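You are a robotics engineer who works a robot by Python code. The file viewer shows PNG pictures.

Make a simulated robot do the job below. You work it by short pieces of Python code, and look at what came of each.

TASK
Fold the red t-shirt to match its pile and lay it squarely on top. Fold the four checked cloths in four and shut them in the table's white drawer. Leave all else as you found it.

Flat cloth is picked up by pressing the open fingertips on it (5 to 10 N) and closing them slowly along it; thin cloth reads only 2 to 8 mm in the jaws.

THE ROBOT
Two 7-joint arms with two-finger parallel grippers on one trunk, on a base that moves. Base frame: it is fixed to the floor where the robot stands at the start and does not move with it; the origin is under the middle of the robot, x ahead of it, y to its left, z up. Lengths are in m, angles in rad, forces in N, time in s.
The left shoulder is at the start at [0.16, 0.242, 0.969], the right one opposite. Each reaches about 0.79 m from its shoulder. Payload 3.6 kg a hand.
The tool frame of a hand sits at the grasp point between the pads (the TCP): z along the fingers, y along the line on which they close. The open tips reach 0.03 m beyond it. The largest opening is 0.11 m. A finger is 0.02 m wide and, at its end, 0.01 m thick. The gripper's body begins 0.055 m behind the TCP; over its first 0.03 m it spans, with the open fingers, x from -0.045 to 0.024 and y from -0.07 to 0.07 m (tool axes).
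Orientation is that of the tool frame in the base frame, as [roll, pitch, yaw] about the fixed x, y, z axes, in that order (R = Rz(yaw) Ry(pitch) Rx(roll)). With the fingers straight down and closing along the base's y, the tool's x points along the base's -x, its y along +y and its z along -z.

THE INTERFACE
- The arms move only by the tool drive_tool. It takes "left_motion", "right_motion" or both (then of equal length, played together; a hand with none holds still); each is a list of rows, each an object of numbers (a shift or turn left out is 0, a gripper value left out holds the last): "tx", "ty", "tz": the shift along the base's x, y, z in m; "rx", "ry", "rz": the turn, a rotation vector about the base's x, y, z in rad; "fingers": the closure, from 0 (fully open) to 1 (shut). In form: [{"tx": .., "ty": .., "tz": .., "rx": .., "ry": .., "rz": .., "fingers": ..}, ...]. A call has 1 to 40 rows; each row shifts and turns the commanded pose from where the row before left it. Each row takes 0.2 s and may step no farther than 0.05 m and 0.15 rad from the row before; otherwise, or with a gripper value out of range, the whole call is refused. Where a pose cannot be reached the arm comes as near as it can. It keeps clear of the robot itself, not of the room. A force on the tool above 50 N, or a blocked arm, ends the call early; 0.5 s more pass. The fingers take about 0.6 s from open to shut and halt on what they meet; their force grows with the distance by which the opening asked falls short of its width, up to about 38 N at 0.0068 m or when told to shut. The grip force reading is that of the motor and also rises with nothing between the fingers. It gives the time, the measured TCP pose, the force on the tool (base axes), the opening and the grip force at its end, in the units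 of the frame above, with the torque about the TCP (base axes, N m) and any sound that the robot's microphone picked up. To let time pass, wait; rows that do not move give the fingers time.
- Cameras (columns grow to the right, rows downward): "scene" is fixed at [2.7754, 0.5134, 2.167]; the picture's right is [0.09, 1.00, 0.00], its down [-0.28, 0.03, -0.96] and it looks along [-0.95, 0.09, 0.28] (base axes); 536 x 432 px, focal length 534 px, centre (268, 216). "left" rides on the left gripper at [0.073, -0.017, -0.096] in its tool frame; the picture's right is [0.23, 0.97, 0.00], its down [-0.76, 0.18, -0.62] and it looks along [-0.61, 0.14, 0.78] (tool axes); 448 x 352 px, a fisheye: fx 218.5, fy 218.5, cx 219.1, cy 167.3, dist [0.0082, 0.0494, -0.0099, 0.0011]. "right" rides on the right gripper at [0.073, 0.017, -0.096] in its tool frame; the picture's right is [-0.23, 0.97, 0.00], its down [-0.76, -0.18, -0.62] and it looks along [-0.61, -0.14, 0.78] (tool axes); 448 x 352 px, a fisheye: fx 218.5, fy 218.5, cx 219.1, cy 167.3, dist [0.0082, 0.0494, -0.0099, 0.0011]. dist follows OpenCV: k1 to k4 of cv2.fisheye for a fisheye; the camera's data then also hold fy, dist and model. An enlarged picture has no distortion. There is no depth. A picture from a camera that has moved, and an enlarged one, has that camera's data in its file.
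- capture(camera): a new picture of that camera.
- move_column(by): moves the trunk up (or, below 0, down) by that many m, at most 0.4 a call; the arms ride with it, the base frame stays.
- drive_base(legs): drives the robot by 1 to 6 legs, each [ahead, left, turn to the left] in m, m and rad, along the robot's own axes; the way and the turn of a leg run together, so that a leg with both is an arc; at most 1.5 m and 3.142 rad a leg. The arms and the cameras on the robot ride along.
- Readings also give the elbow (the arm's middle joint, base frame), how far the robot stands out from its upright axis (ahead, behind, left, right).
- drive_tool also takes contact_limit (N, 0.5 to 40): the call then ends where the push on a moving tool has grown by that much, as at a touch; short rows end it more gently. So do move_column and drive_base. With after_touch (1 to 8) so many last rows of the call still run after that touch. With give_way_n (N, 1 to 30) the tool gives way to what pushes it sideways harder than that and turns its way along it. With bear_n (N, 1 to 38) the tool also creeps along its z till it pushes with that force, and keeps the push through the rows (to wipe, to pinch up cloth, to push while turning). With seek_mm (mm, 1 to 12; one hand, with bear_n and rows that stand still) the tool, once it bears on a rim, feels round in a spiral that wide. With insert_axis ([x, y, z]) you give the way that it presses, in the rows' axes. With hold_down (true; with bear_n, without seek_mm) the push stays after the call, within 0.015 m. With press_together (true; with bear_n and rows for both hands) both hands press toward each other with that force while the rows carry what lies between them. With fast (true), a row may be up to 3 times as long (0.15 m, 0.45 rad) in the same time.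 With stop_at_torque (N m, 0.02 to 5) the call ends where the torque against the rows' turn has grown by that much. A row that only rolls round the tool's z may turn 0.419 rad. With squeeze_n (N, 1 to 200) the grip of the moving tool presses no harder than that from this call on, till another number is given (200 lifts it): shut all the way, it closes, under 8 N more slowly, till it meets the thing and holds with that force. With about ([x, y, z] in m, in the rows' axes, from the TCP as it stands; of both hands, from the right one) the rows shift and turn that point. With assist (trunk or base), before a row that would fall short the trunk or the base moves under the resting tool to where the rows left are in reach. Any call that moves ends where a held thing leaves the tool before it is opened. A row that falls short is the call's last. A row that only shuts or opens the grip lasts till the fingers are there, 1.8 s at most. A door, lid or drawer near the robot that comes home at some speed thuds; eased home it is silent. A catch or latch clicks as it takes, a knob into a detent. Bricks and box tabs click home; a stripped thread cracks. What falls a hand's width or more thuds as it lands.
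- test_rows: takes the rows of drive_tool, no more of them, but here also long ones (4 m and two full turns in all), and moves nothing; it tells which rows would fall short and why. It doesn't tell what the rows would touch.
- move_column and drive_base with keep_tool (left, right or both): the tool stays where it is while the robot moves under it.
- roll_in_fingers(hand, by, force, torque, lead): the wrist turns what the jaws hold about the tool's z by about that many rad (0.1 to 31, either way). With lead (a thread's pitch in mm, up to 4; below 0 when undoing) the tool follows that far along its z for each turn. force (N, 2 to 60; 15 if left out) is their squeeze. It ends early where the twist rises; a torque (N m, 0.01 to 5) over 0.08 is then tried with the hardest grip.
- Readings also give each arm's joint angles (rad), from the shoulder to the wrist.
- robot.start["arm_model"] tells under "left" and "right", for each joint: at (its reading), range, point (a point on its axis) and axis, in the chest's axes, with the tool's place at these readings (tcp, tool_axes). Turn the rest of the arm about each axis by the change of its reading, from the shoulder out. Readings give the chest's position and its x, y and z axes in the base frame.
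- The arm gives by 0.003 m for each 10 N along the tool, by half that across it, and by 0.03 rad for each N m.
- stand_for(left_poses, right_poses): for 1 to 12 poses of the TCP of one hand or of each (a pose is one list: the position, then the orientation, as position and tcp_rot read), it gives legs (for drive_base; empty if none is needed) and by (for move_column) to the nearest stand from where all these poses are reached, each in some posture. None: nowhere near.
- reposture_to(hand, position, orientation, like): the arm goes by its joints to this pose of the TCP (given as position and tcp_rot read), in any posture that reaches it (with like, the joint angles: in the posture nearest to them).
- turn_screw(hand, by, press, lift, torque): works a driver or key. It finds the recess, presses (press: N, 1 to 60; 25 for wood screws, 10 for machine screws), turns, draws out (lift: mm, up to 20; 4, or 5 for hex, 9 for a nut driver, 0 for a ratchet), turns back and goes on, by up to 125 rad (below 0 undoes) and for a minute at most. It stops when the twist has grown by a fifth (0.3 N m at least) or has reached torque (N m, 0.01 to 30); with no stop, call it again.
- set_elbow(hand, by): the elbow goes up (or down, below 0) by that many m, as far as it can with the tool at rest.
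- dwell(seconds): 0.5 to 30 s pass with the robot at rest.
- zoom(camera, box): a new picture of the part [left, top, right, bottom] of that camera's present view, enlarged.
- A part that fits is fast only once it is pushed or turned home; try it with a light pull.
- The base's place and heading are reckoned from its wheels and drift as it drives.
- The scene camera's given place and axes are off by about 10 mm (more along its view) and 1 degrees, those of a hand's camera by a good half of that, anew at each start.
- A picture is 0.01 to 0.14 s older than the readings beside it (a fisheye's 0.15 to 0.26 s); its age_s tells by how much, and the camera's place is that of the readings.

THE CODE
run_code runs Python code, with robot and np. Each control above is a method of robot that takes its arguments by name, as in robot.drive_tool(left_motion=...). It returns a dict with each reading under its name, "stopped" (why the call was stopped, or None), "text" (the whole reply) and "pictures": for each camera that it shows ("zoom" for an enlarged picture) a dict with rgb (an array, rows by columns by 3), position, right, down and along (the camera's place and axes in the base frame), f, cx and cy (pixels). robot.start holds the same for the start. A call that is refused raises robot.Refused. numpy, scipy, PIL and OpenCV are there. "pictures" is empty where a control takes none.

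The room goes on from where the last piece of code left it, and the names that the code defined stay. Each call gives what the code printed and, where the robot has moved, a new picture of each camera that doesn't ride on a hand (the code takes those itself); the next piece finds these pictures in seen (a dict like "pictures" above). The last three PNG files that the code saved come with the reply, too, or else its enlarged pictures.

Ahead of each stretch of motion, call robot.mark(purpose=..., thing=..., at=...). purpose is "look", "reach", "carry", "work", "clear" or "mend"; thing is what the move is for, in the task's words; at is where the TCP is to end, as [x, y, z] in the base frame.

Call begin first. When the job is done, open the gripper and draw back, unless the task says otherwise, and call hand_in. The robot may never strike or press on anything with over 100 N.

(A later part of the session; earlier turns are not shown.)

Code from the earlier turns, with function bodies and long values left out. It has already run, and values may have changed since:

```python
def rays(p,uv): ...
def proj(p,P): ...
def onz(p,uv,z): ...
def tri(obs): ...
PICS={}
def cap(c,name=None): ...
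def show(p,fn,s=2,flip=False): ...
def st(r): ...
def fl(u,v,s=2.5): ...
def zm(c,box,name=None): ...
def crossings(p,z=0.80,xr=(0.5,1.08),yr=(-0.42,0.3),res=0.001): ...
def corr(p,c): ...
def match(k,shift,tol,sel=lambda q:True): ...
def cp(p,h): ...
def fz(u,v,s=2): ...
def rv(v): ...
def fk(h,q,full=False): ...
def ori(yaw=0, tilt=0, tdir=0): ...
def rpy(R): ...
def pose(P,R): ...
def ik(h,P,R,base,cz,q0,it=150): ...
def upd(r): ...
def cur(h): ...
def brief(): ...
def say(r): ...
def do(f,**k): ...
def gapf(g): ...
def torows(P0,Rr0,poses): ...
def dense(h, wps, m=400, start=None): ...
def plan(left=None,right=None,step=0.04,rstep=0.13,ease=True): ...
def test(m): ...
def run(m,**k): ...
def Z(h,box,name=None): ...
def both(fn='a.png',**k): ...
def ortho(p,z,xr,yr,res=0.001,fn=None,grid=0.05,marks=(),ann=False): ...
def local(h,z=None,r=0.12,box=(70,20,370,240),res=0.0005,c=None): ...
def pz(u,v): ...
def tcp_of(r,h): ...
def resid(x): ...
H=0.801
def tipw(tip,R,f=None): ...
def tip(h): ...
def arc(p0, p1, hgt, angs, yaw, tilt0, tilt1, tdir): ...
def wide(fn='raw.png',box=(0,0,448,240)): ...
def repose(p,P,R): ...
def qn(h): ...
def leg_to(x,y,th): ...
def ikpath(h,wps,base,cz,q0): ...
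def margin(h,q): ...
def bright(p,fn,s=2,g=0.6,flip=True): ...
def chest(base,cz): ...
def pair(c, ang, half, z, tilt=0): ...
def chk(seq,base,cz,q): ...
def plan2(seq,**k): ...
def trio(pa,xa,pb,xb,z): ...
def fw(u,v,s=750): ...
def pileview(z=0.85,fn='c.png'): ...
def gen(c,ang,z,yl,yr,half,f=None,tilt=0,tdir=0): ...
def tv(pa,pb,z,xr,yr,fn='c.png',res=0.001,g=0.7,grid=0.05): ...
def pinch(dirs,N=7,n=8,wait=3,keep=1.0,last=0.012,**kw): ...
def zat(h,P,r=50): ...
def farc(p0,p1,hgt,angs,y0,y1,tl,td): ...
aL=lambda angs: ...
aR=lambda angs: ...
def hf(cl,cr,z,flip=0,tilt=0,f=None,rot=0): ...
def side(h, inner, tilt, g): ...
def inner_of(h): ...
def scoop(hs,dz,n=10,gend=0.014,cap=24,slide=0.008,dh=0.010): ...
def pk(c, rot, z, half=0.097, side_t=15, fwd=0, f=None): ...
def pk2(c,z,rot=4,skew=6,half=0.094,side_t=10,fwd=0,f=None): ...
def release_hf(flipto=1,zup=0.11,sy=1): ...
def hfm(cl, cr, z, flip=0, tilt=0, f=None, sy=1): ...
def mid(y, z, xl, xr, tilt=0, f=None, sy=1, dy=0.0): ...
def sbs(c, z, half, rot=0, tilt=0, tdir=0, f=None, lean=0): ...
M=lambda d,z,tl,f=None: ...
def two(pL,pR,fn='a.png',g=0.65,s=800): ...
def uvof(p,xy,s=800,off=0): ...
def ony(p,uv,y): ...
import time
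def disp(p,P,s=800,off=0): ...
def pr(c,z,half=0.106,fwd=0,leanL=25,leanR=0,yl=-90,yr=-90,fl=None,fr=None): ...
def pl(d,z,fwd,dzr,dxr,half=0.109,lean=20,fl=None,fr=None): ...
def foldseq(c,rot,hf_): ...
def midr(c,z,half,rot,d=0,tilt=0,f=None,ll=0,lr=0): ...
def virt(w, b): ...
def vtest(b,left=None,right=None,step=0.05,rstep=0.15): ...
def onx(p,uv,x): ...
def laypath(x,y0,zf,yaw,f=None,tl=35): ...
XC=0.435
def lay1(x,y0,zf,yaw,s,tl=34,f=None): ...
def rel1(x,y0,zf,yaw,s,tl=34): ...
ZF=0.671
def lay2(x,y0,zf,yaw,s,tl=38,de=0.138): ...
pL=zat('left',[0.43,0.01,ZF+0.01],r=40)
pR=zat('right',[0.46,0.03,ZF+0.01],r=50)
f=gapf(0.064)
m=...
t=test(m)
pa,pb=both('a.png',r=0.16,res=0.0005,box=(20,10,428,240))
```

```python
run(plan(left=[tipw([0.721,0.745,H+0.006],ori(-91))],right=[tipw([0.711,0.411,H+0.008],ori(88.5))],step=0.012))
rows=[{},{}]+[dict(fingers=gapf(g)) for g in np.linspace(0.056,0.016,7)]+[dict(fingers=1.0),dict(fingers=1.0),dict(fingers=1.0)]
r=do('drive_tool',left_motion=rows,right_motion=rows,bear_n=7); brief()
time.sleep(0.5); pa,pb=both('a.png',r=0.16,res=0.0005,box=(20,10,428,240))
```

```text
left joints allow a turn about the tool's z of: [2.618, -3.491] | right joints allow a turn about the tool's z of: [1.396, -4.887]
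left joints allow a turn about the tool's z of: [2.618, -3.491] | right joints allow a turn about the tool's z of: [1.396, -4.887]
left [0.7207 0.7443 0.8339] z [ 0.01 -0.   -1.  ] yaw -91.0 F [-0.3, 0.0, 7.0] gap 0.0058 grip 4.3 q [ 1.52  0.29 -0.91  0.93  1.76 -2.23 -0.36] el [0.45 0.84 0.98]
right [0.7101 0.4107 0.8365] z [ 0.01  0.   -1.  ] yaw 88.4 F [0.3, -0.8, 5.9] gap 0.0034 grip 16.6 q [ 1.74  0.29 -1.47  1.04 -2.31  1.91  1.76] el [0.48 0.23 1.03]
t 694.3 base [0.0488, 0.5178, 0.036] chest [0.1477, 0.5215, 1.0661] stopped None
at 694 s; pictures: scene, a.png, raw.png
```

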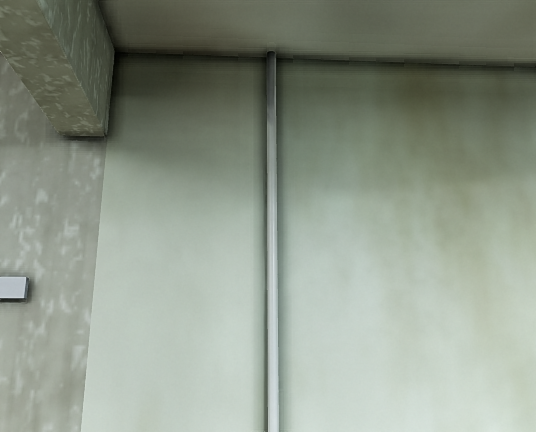

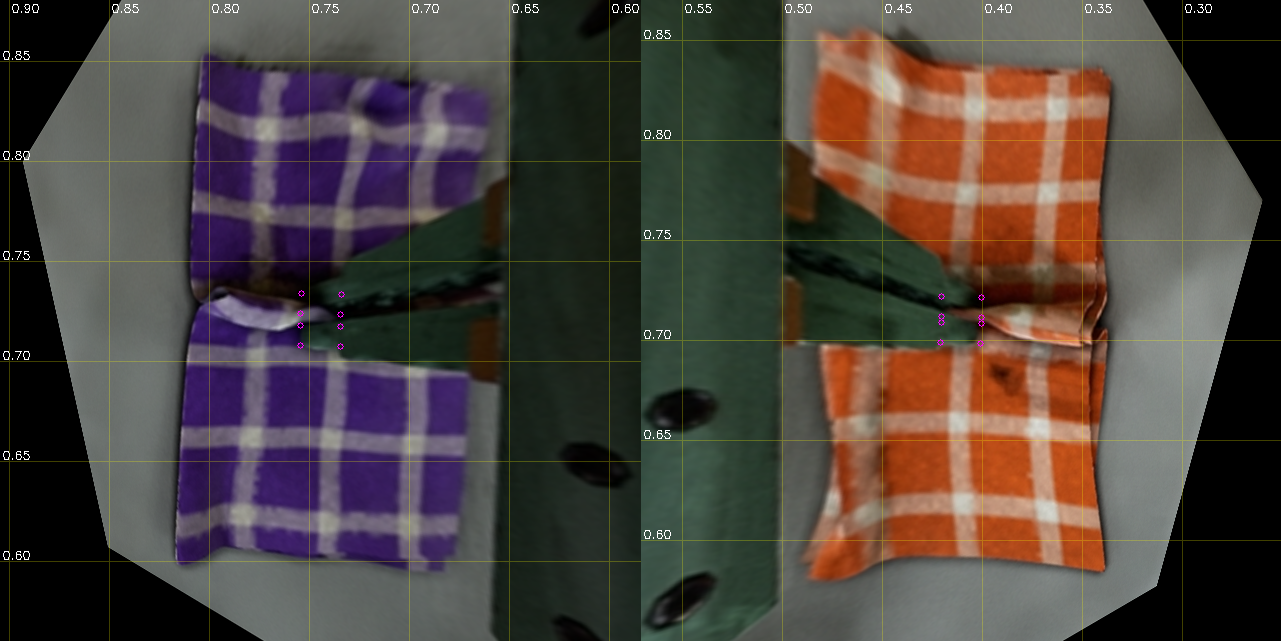

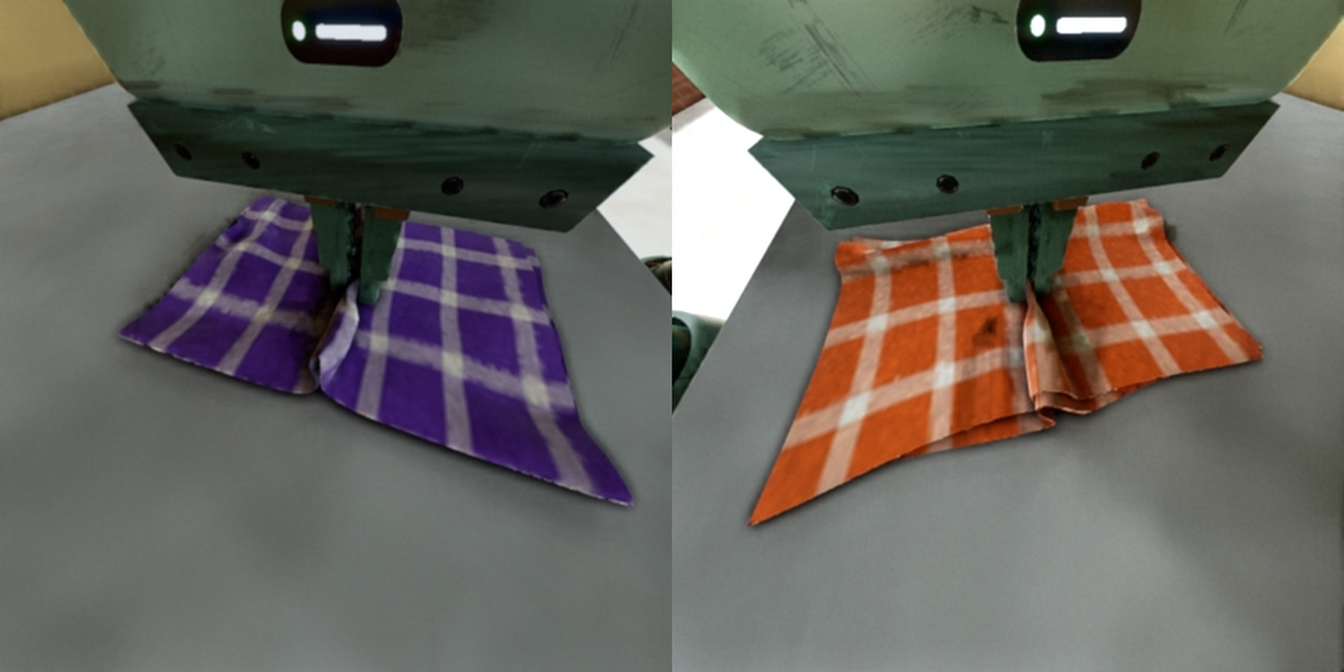

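```python
robot.mark(purpose='work',thing='orange and purple checked cloths, second fold',at=[0.70,0.58,H+0.18])
m=plan(left=[tipw([0.721,0.745,H+0.07],ori(-91)),tipw([0.71,0.742,H+0.155],ori(-90))],right=[tipw([0.711,0.411,H+0.07],ori(88.5)),tipw([0.70,0.405,H+0.155],ori(90))],step=0.022); t=test(m)
if 'every row' in t['text']: run(m); brief()
time.sleep(1.5); pa,pb=wide()
pL=zat('left',tip('left')+[0,0.0,-0.06],r=85); pR=zat('right',tip('right')+[0,0.0,-0.06],r=85); two(pL,pR,s=700)
```

```text
8 rows: every row is in reach
left joints allow a turn about the tool's z of: [3.142, -3.665] | right joints allow a turn about the tool's z of: [1.571, -4.712]
left [0.7105 0.7417 0.9815] z [-0.01  0.   -1.  ] yaw -90.1 F [0.3, 0.2, -0.6] gap 0.0029 grip 38.0 q [ 1.85  0.32 -1.08  0.92  2.29 -2.56 -0.04] el [0.46 0.85 1.07]
right [0.7005 0.4049 0.982 ] z [-0.  0. -1.] yaw 89.9 F [1.0, -0.9, -0.1] gap 0.0034 grip 16.6 q [ 2.04  0.3  -1.52  1.03 -2.23  2.18  1.59] el [0.48 0.23 1.12]
t 696.5 base [0.0488, 0.5178, 0.036] chest [0.1494, 0.5217, 1.0658] stopped None
at 699 s; pictures: scene, raw.png, a.png
```

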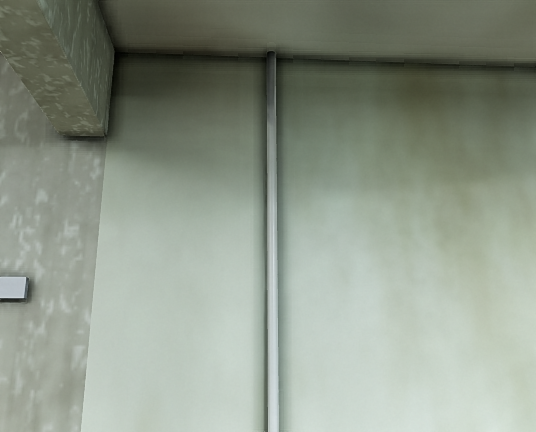

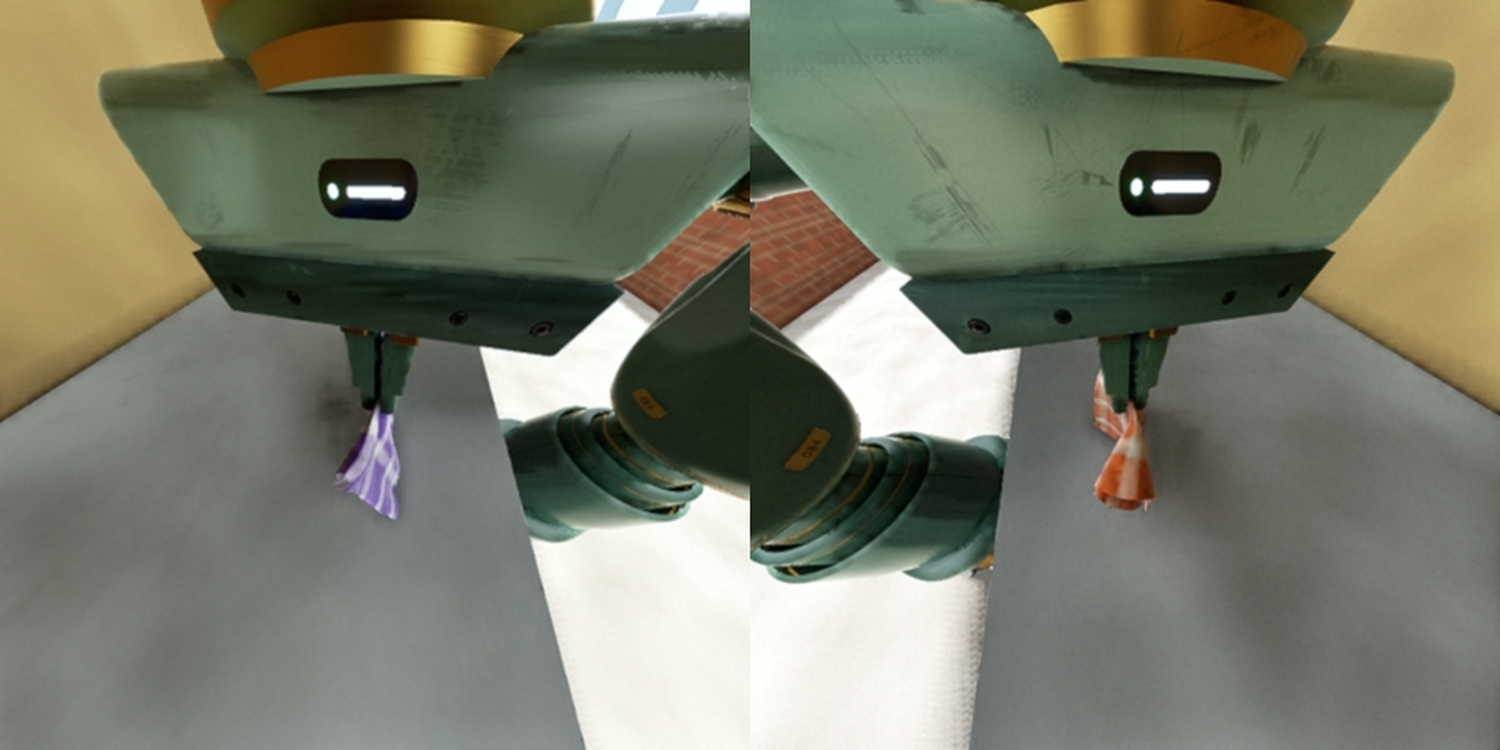

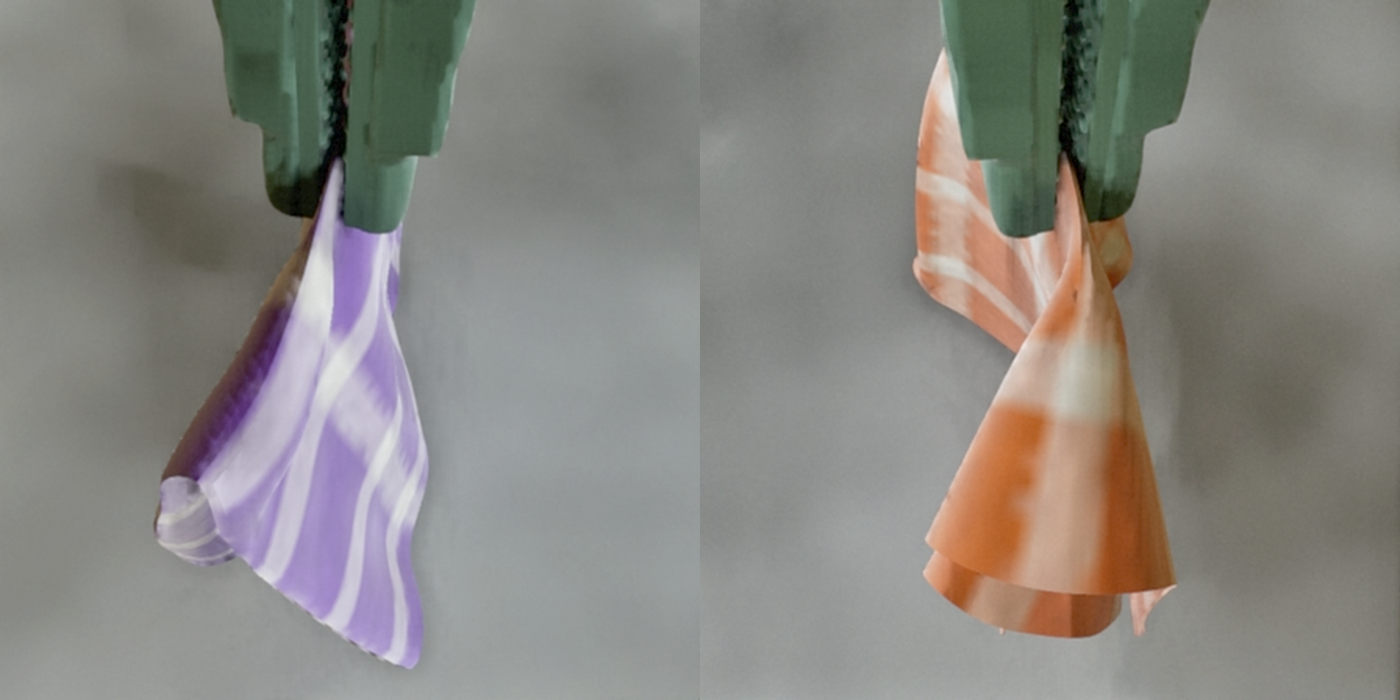

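```python
robot.mark(purpose='carry',thing='orange and purple checked cloths, to the drawer',at=[0.44,-0.28,0.88])
do('drive_base',legs=[leg_to(0.043,-0.027,0.012)]); brief()
time.sleep(1); pa,pb=wide()
tv(pa,pb,0.76,(0.25,0.62),(-0.42,0.24),'c.png',res=0.0007,g=0.8)
```

```text
left [0.7092 0.198  0.9823] z [-0.01  0.   -1.  ] yaw -91.0 F [0.6, -0.2, 0.1] gap 0.0029 grip 38.0 q [ 1.85  0.32 -1.08  0.92  2.29 -2.56 -0.04] el [0.46 0.31 1.07]
right [ 0.694  -0.1388  0.982 ] z [-0.  0. -1.] yaw 89.0 F [1.1, -1.3, -0.7] gap 0.0034 grip 16.3 q [ 2.04  0.3  -1.52  1.03 -2.23  2.18  1.59] el [ 0.47 -0.31  1.12]
t 702.0 base [0.0428, -0.0156, 0.02] chest [0.1445, -0.0138, 1.0659] stopped None
at 703 s; pictures: scene, raw.png, c.png
```

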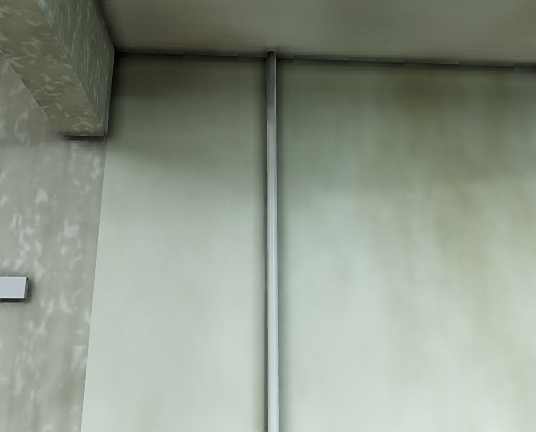

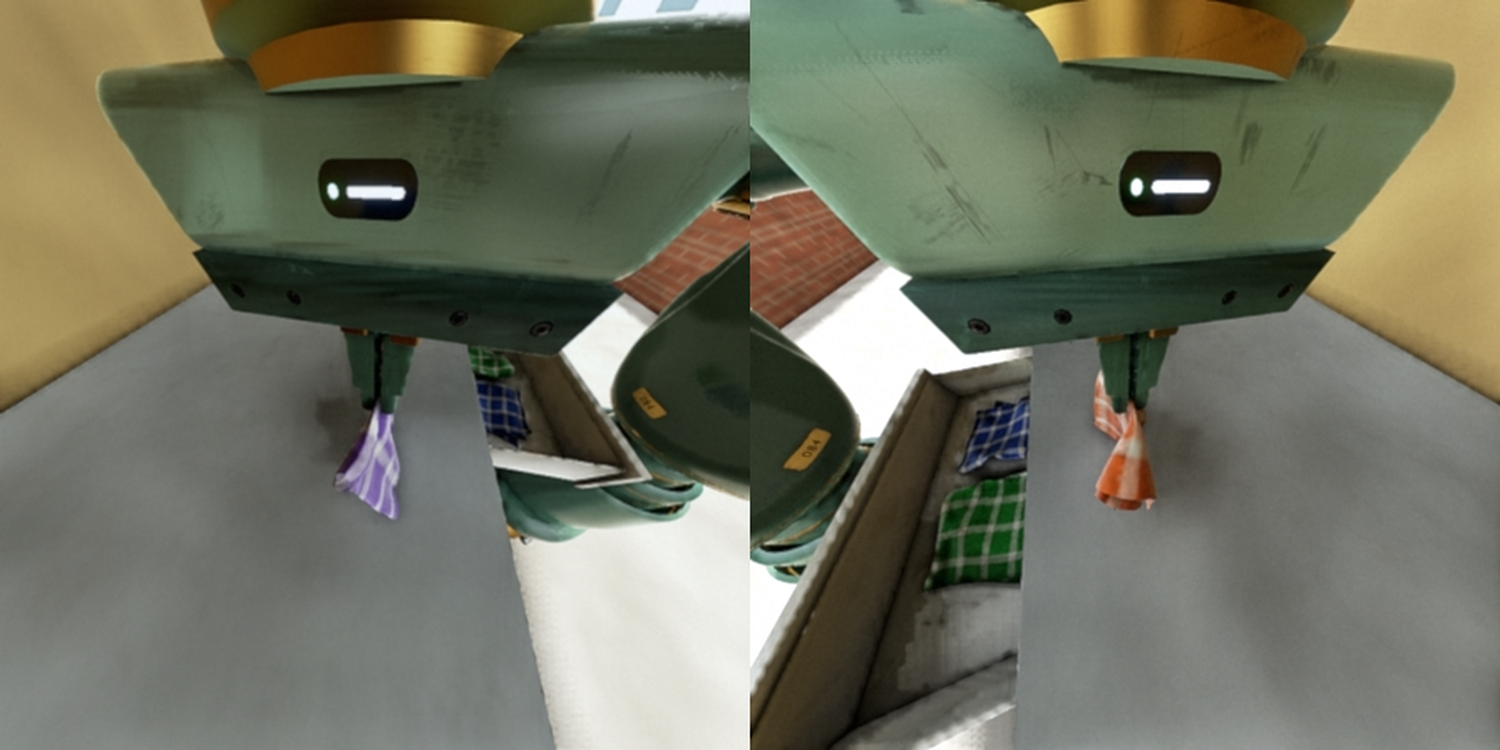

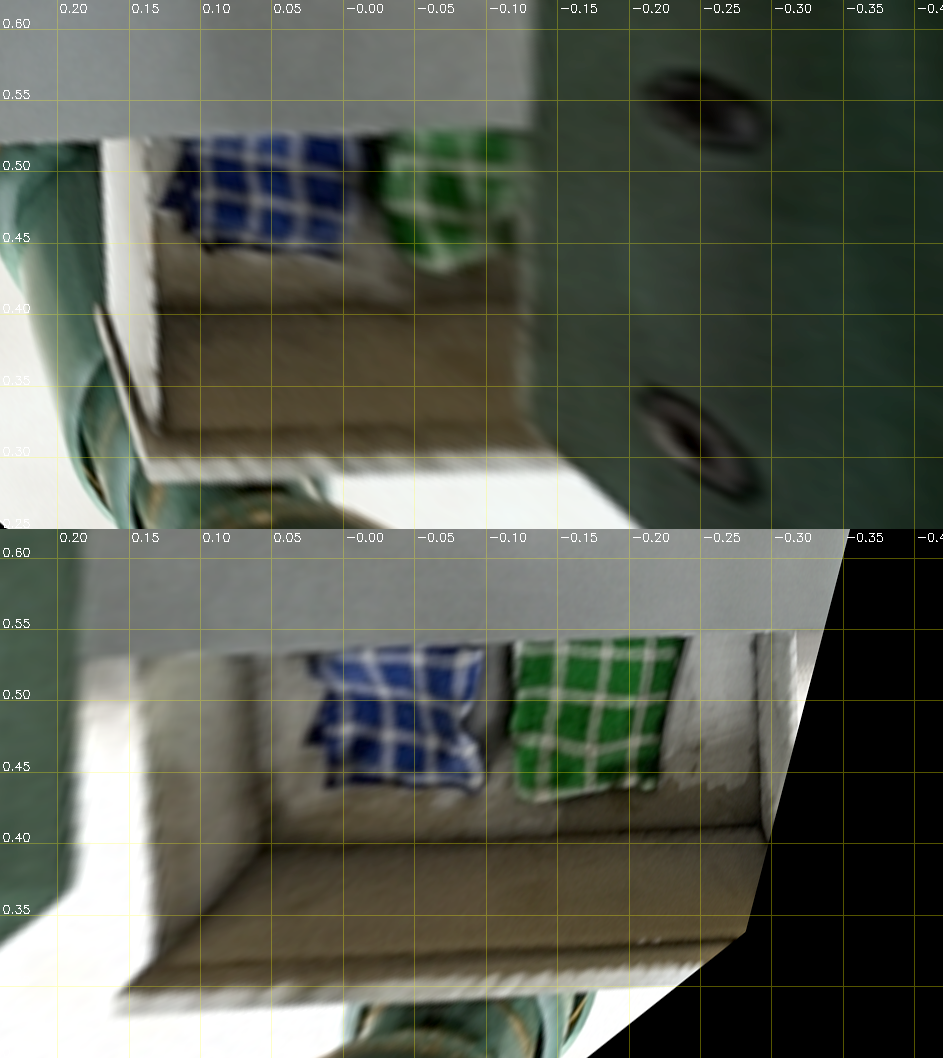

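```python
robot.mark(purpose='carry',thing='orange checked cloth, into the drawer',at=[0.44,-0.13,ZF+0.055])
XR=0.442
carR=[tipw([0.58,-0.21,H+0.16],ori(135)),tipw([XR+0.01,-0.265,H+0.13],ori(178)),tipw([XR,-0.274,ZF+0.18],ori(181))]
carL=[tipw([0.62,0.19,H+0.16],ori(-60)),tipw([0.52,0.165,H+0.16],ori(-25)),tipw([XC+0.01,0.15,H+0.16],ori(0))]
m=plan(left=carL,right=carR,step=0.03,rstep=0.12); t=test(m)
if 'every row' in t['text']: run(m); brief()
time.sleep(1.5); pa,pb=wide()
pL=zat('left',tip('right')+[0,0.03,-0.12],r=60); pR=zat('right',tip('left')+[0,0.0,-0.07],r=60); two(pL,pR,s=700)
tv(pa,pb,ZF+0.01,(0.30,0.58),(-0.36,0.16),'c.png',res=0.0006,g=0.6)
```

```text
18 rows: every row is in reach
left joints allow a turn about the tool's z of: [5.585, -1.571] | right joints allow a turn about the tool's z of: [2.967, -3.665]
left [0.4443 0.1513 0.9911] z [-0. -0. -1.] yaw -0.0 F [0.4, 0.0, 0.1] gap 0.0029 grip 38.0 q [ 2.34  0.78 -1.68  2.22  2.61 -1.89  2.01] el [0.37 0.43 1.17]
right [ 0.4414 -0.2731  0.8809] z [-0.01  0.   -1.  ] yaw -179.2 F [0.3, -0.8, -0.9] gap 0.0034 grip 16.2 q [ 1.94  1.2  -1.63  2.39 -2.13  1.9   0.58] el [ 0.31 -0.53  1.07]
t 707.1 base [0.0428, -0.0152, 0.02] chest [0.1439, -0.0129, 1.0663] stopped None
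at 708 s; pictures: scene, raw.png, a.png, c.png
```

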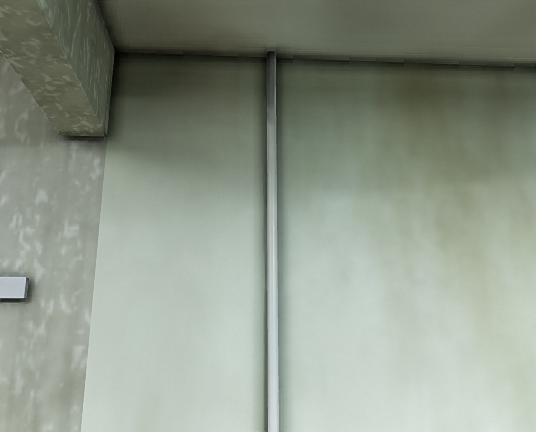

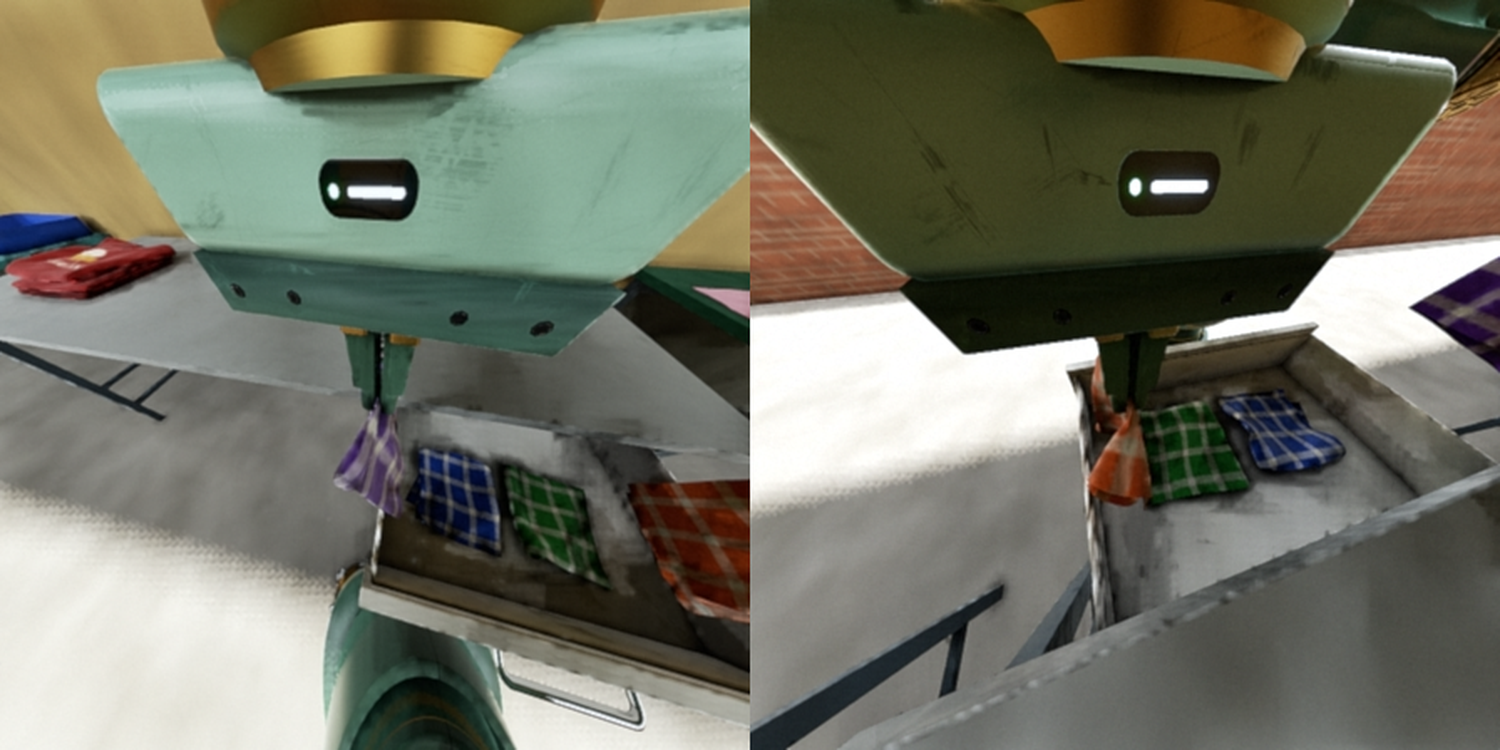

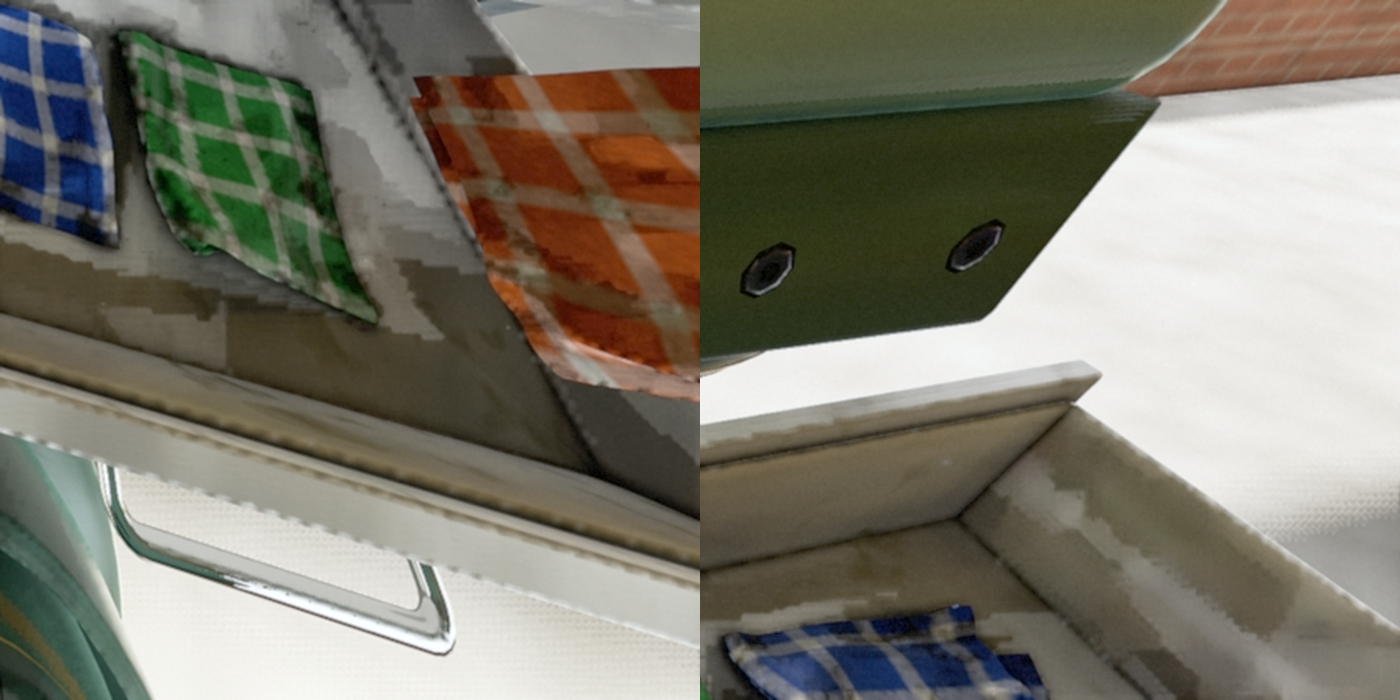

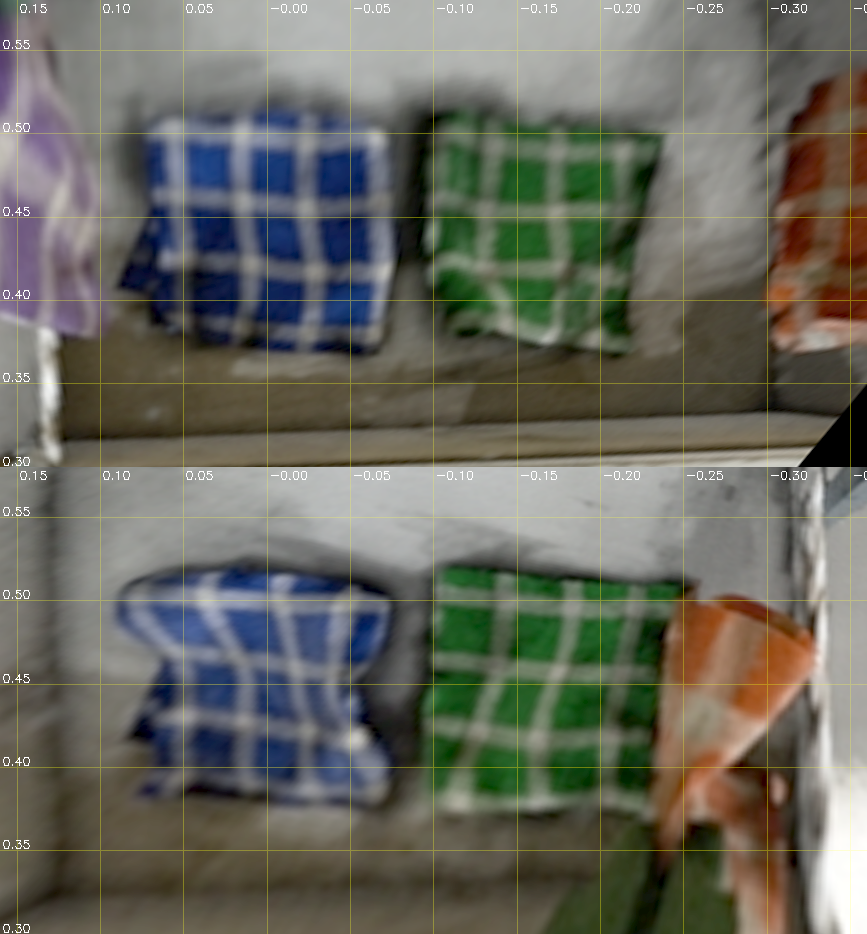

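```python
y0=-0.281
w=[tipw([XR,y0+d,ZF+z],ori(181,t_,-90)) for d,z,t_ in((0,0.145,0),(0.028,0.122,6),(0.062,0.096,15),(0.095,0.066,25),(0.118,0.042,33),(0.129,0.028,38))]
m=plan(right=w,step=0.02,rstep=0.09); t=test(m)
if 'every row' in t['text']: run(m); brief()
time.sleep(1); pa,pb=wide()
pR=zat('right',tip('right')+[0.02,-0.02,-0.01],r=90); bright(pR,'a.png',s=1.8,g=0.5)
```

```text
13 rows: every row is in reach
right joints allow a turn about the tool's z of: [2.269, -4.363]
left [0.4449 0.1513 0.9902] z [-0. -0. -1.] yaw -0.1 F [0.3, -0.1, -0.1] gap 0.0029 grip 38.1 q [ 2.34  0.77 -1.68  2.22  2.61 -1.89  2.01] el [0.37 0.43 1.17]
right [ 0.4428 -0.1335  0.723 ] z [ 0.   -0.61 -0.79] yaw -178.5 F [0.1, -0.8, -0.3] gap 0.0034 grip 16.8 q [ 1.71  0.16 -2.06  1.85 -2.51  2.22  0.98] el [ 0.48 -0.27  1.  ]
t 711.3 base [0.0428, -0.0152, 0.02] chest [0.1442, -0.0128, 1.0661] stopped None
at 711 s; pictures: scene, raw.png, a.png
```

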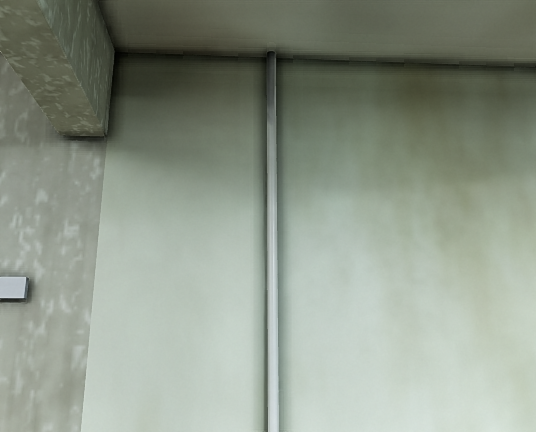

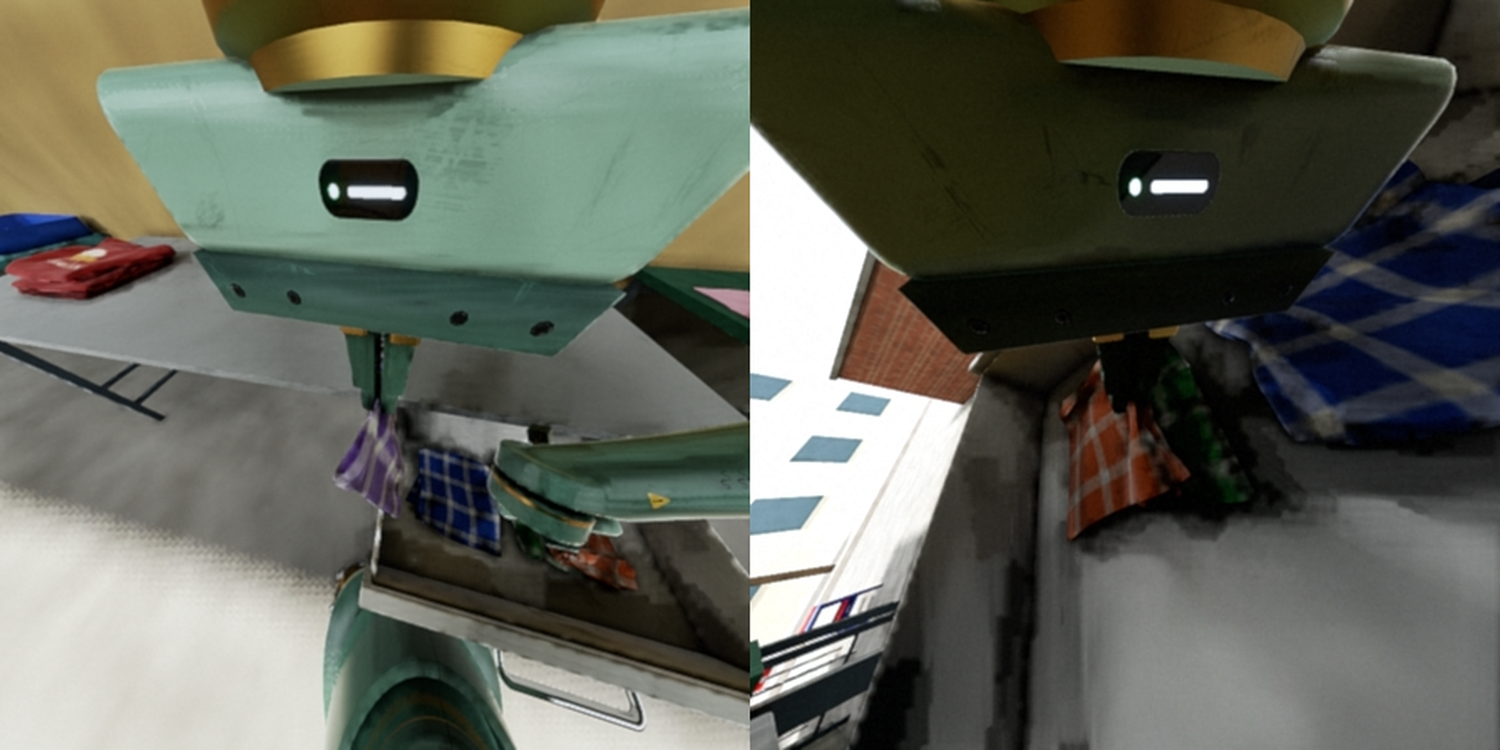

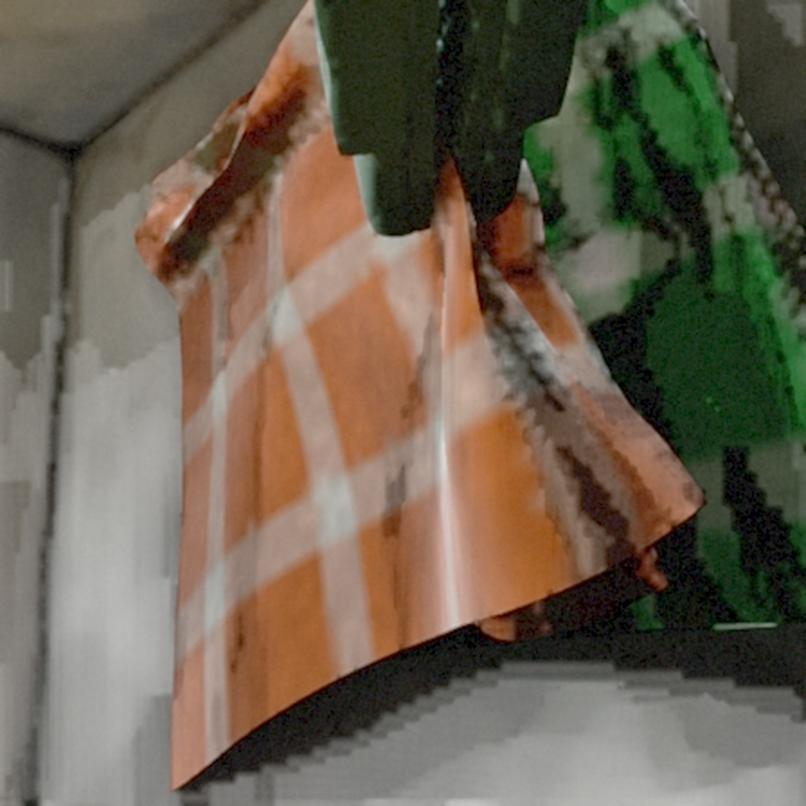

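```python
run(plan(right=[tipw([XR,y0+0.141,ZF+0.028],ori(181,42,-90))],step=0.008,rstep=0.05))
robot.mark(purpose='clear',thing='orange checked cloth',at=[0.47,-0.30,0.97])
f=gapf(0.028)
w=[tipw([XR,y0+d,ZF+z],ori(181,t_,-90),f_) for d,z,t_,f_ in((0.158,0.043,38,f),(0.182,0.068,26,f),(0.16,0.17,10,gapf(0.045)))]+[tipw([0.47,-0.28,0.94],ori(150,0,0),gapf(0.05))]
t=test(plan(right=w))
if 'every row' in t['text']:
    do('drive_tool',right_motion=[dict(fingers=gapf(0.012),tz=0.002),dict(fingers=gapf(0.028),tz=0.005,ty=-0.003)])
    run(plan(right=w,step=0.028,rstep=0.12)); brief()
time.sleep(1); pa,pb=wide()
pa=zat('left',[0.44,-0.17,ZF],r=60); pb=zat('right',[0.44,-0.17,ZF],r=70)
tv(pa,pb,ZF+0.015,(0.30,0.58),(-0.34,-0.04),'c.png',res=0.0004,g=0.6)
```

```text
right joints allow a turn about the tool's z of: [2.269, -4.189]
12 rows: every row is in reach
right joints allow a turn about the tool's z of: [2.269, -4.189]
right joints allow a turn about the tool's z of: [2.443, -3.84]
left [0.4449 0.1512 0.9902] z [-0. -0. -1.] yaw -0.0 F [0.5, -0.2, -0.2] gap 0.0029 grip 37.7 q [ 2.34  0.77 -1.68  2.22  2.6  -1.89  2.01] el [0.37 0.43 1.17]
right [ 0.4698 -0.2808  0.97  ] z [-0.  0. -1.] yaw 149.9 F [0.5, -0.8, -0.3] gap 0.0506 grip 0.1 q [ 1.98  1.14 -1.35  2.22 -2.13  2.26  0.85] el [ 0.33 -0.52  1.09]
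t 717.0 base [0.0428, -0.0152, 0.02] chest [0.144, -0.0129, 1.0665] stopped None
at 717 s; pictures: scene, raw.png, c.png
```

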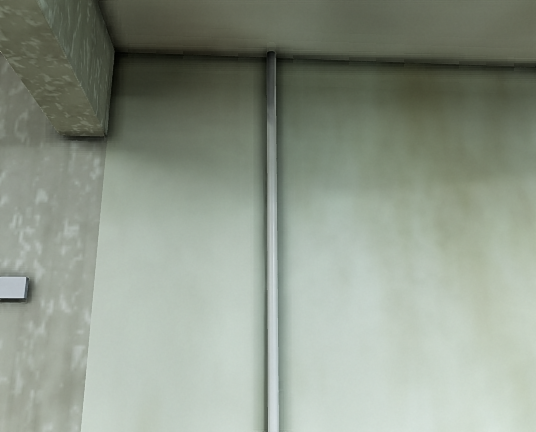

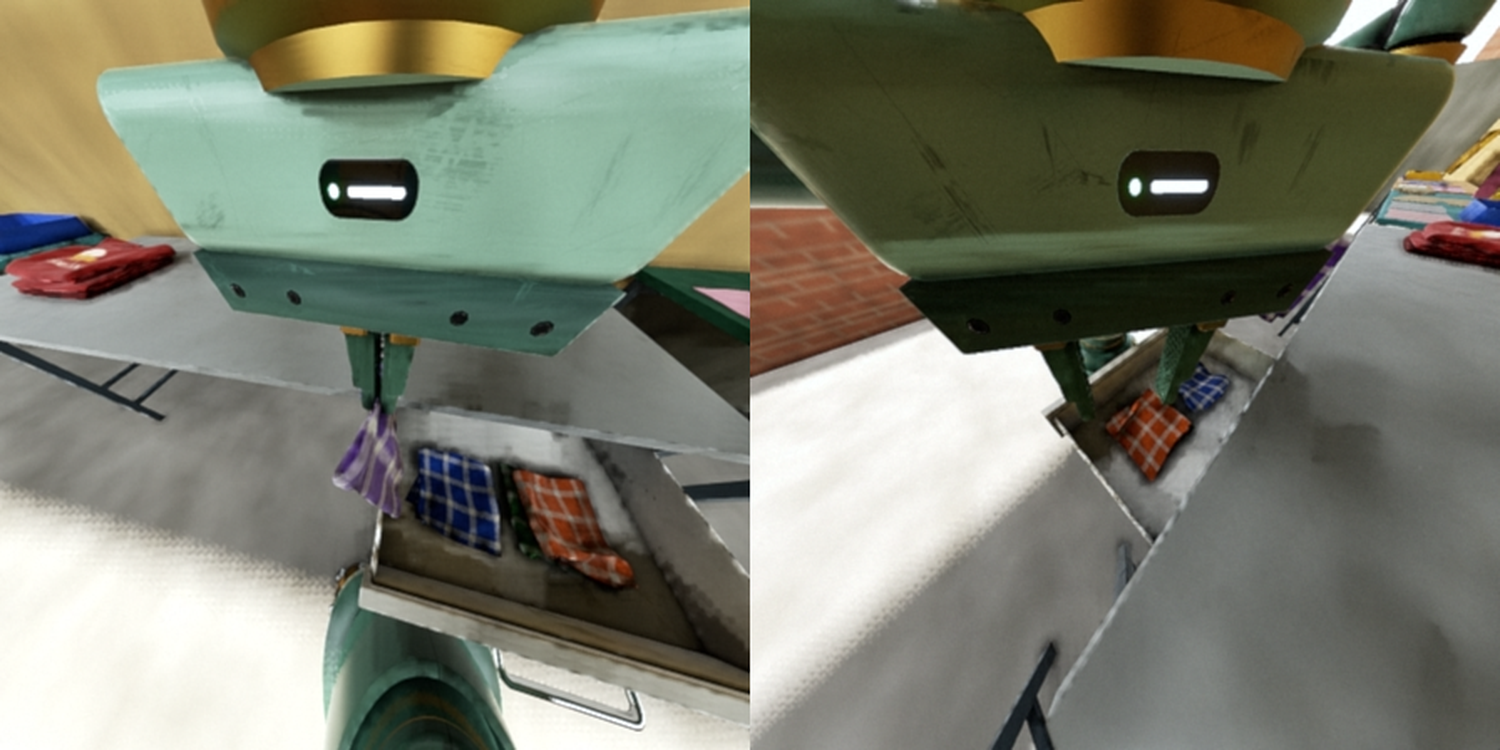

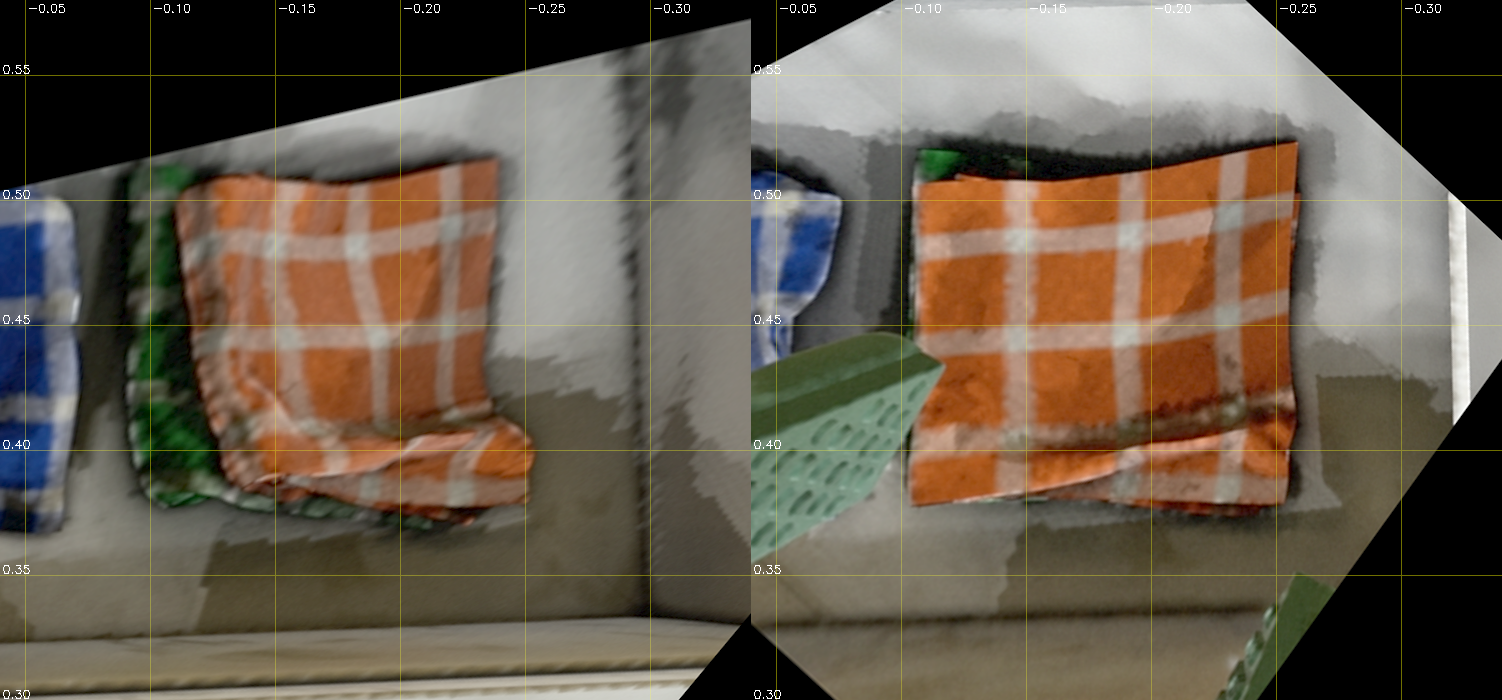

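```python
pa=zat('left',[0.44,-0.02,ZF+0.01],r=42); pb=zat('right',[0.44,-0.02,ZF+0.01],r=38)
two(pa,pb,g=0.55)
tv(pa,pb,ZF+0.02,(0.34,0.54),(-0.12,0.11),'c.png',res=0.0003,g=0.6,grid=0.02)
```

```text
at 717 s; pictures: a.png, c.png
```

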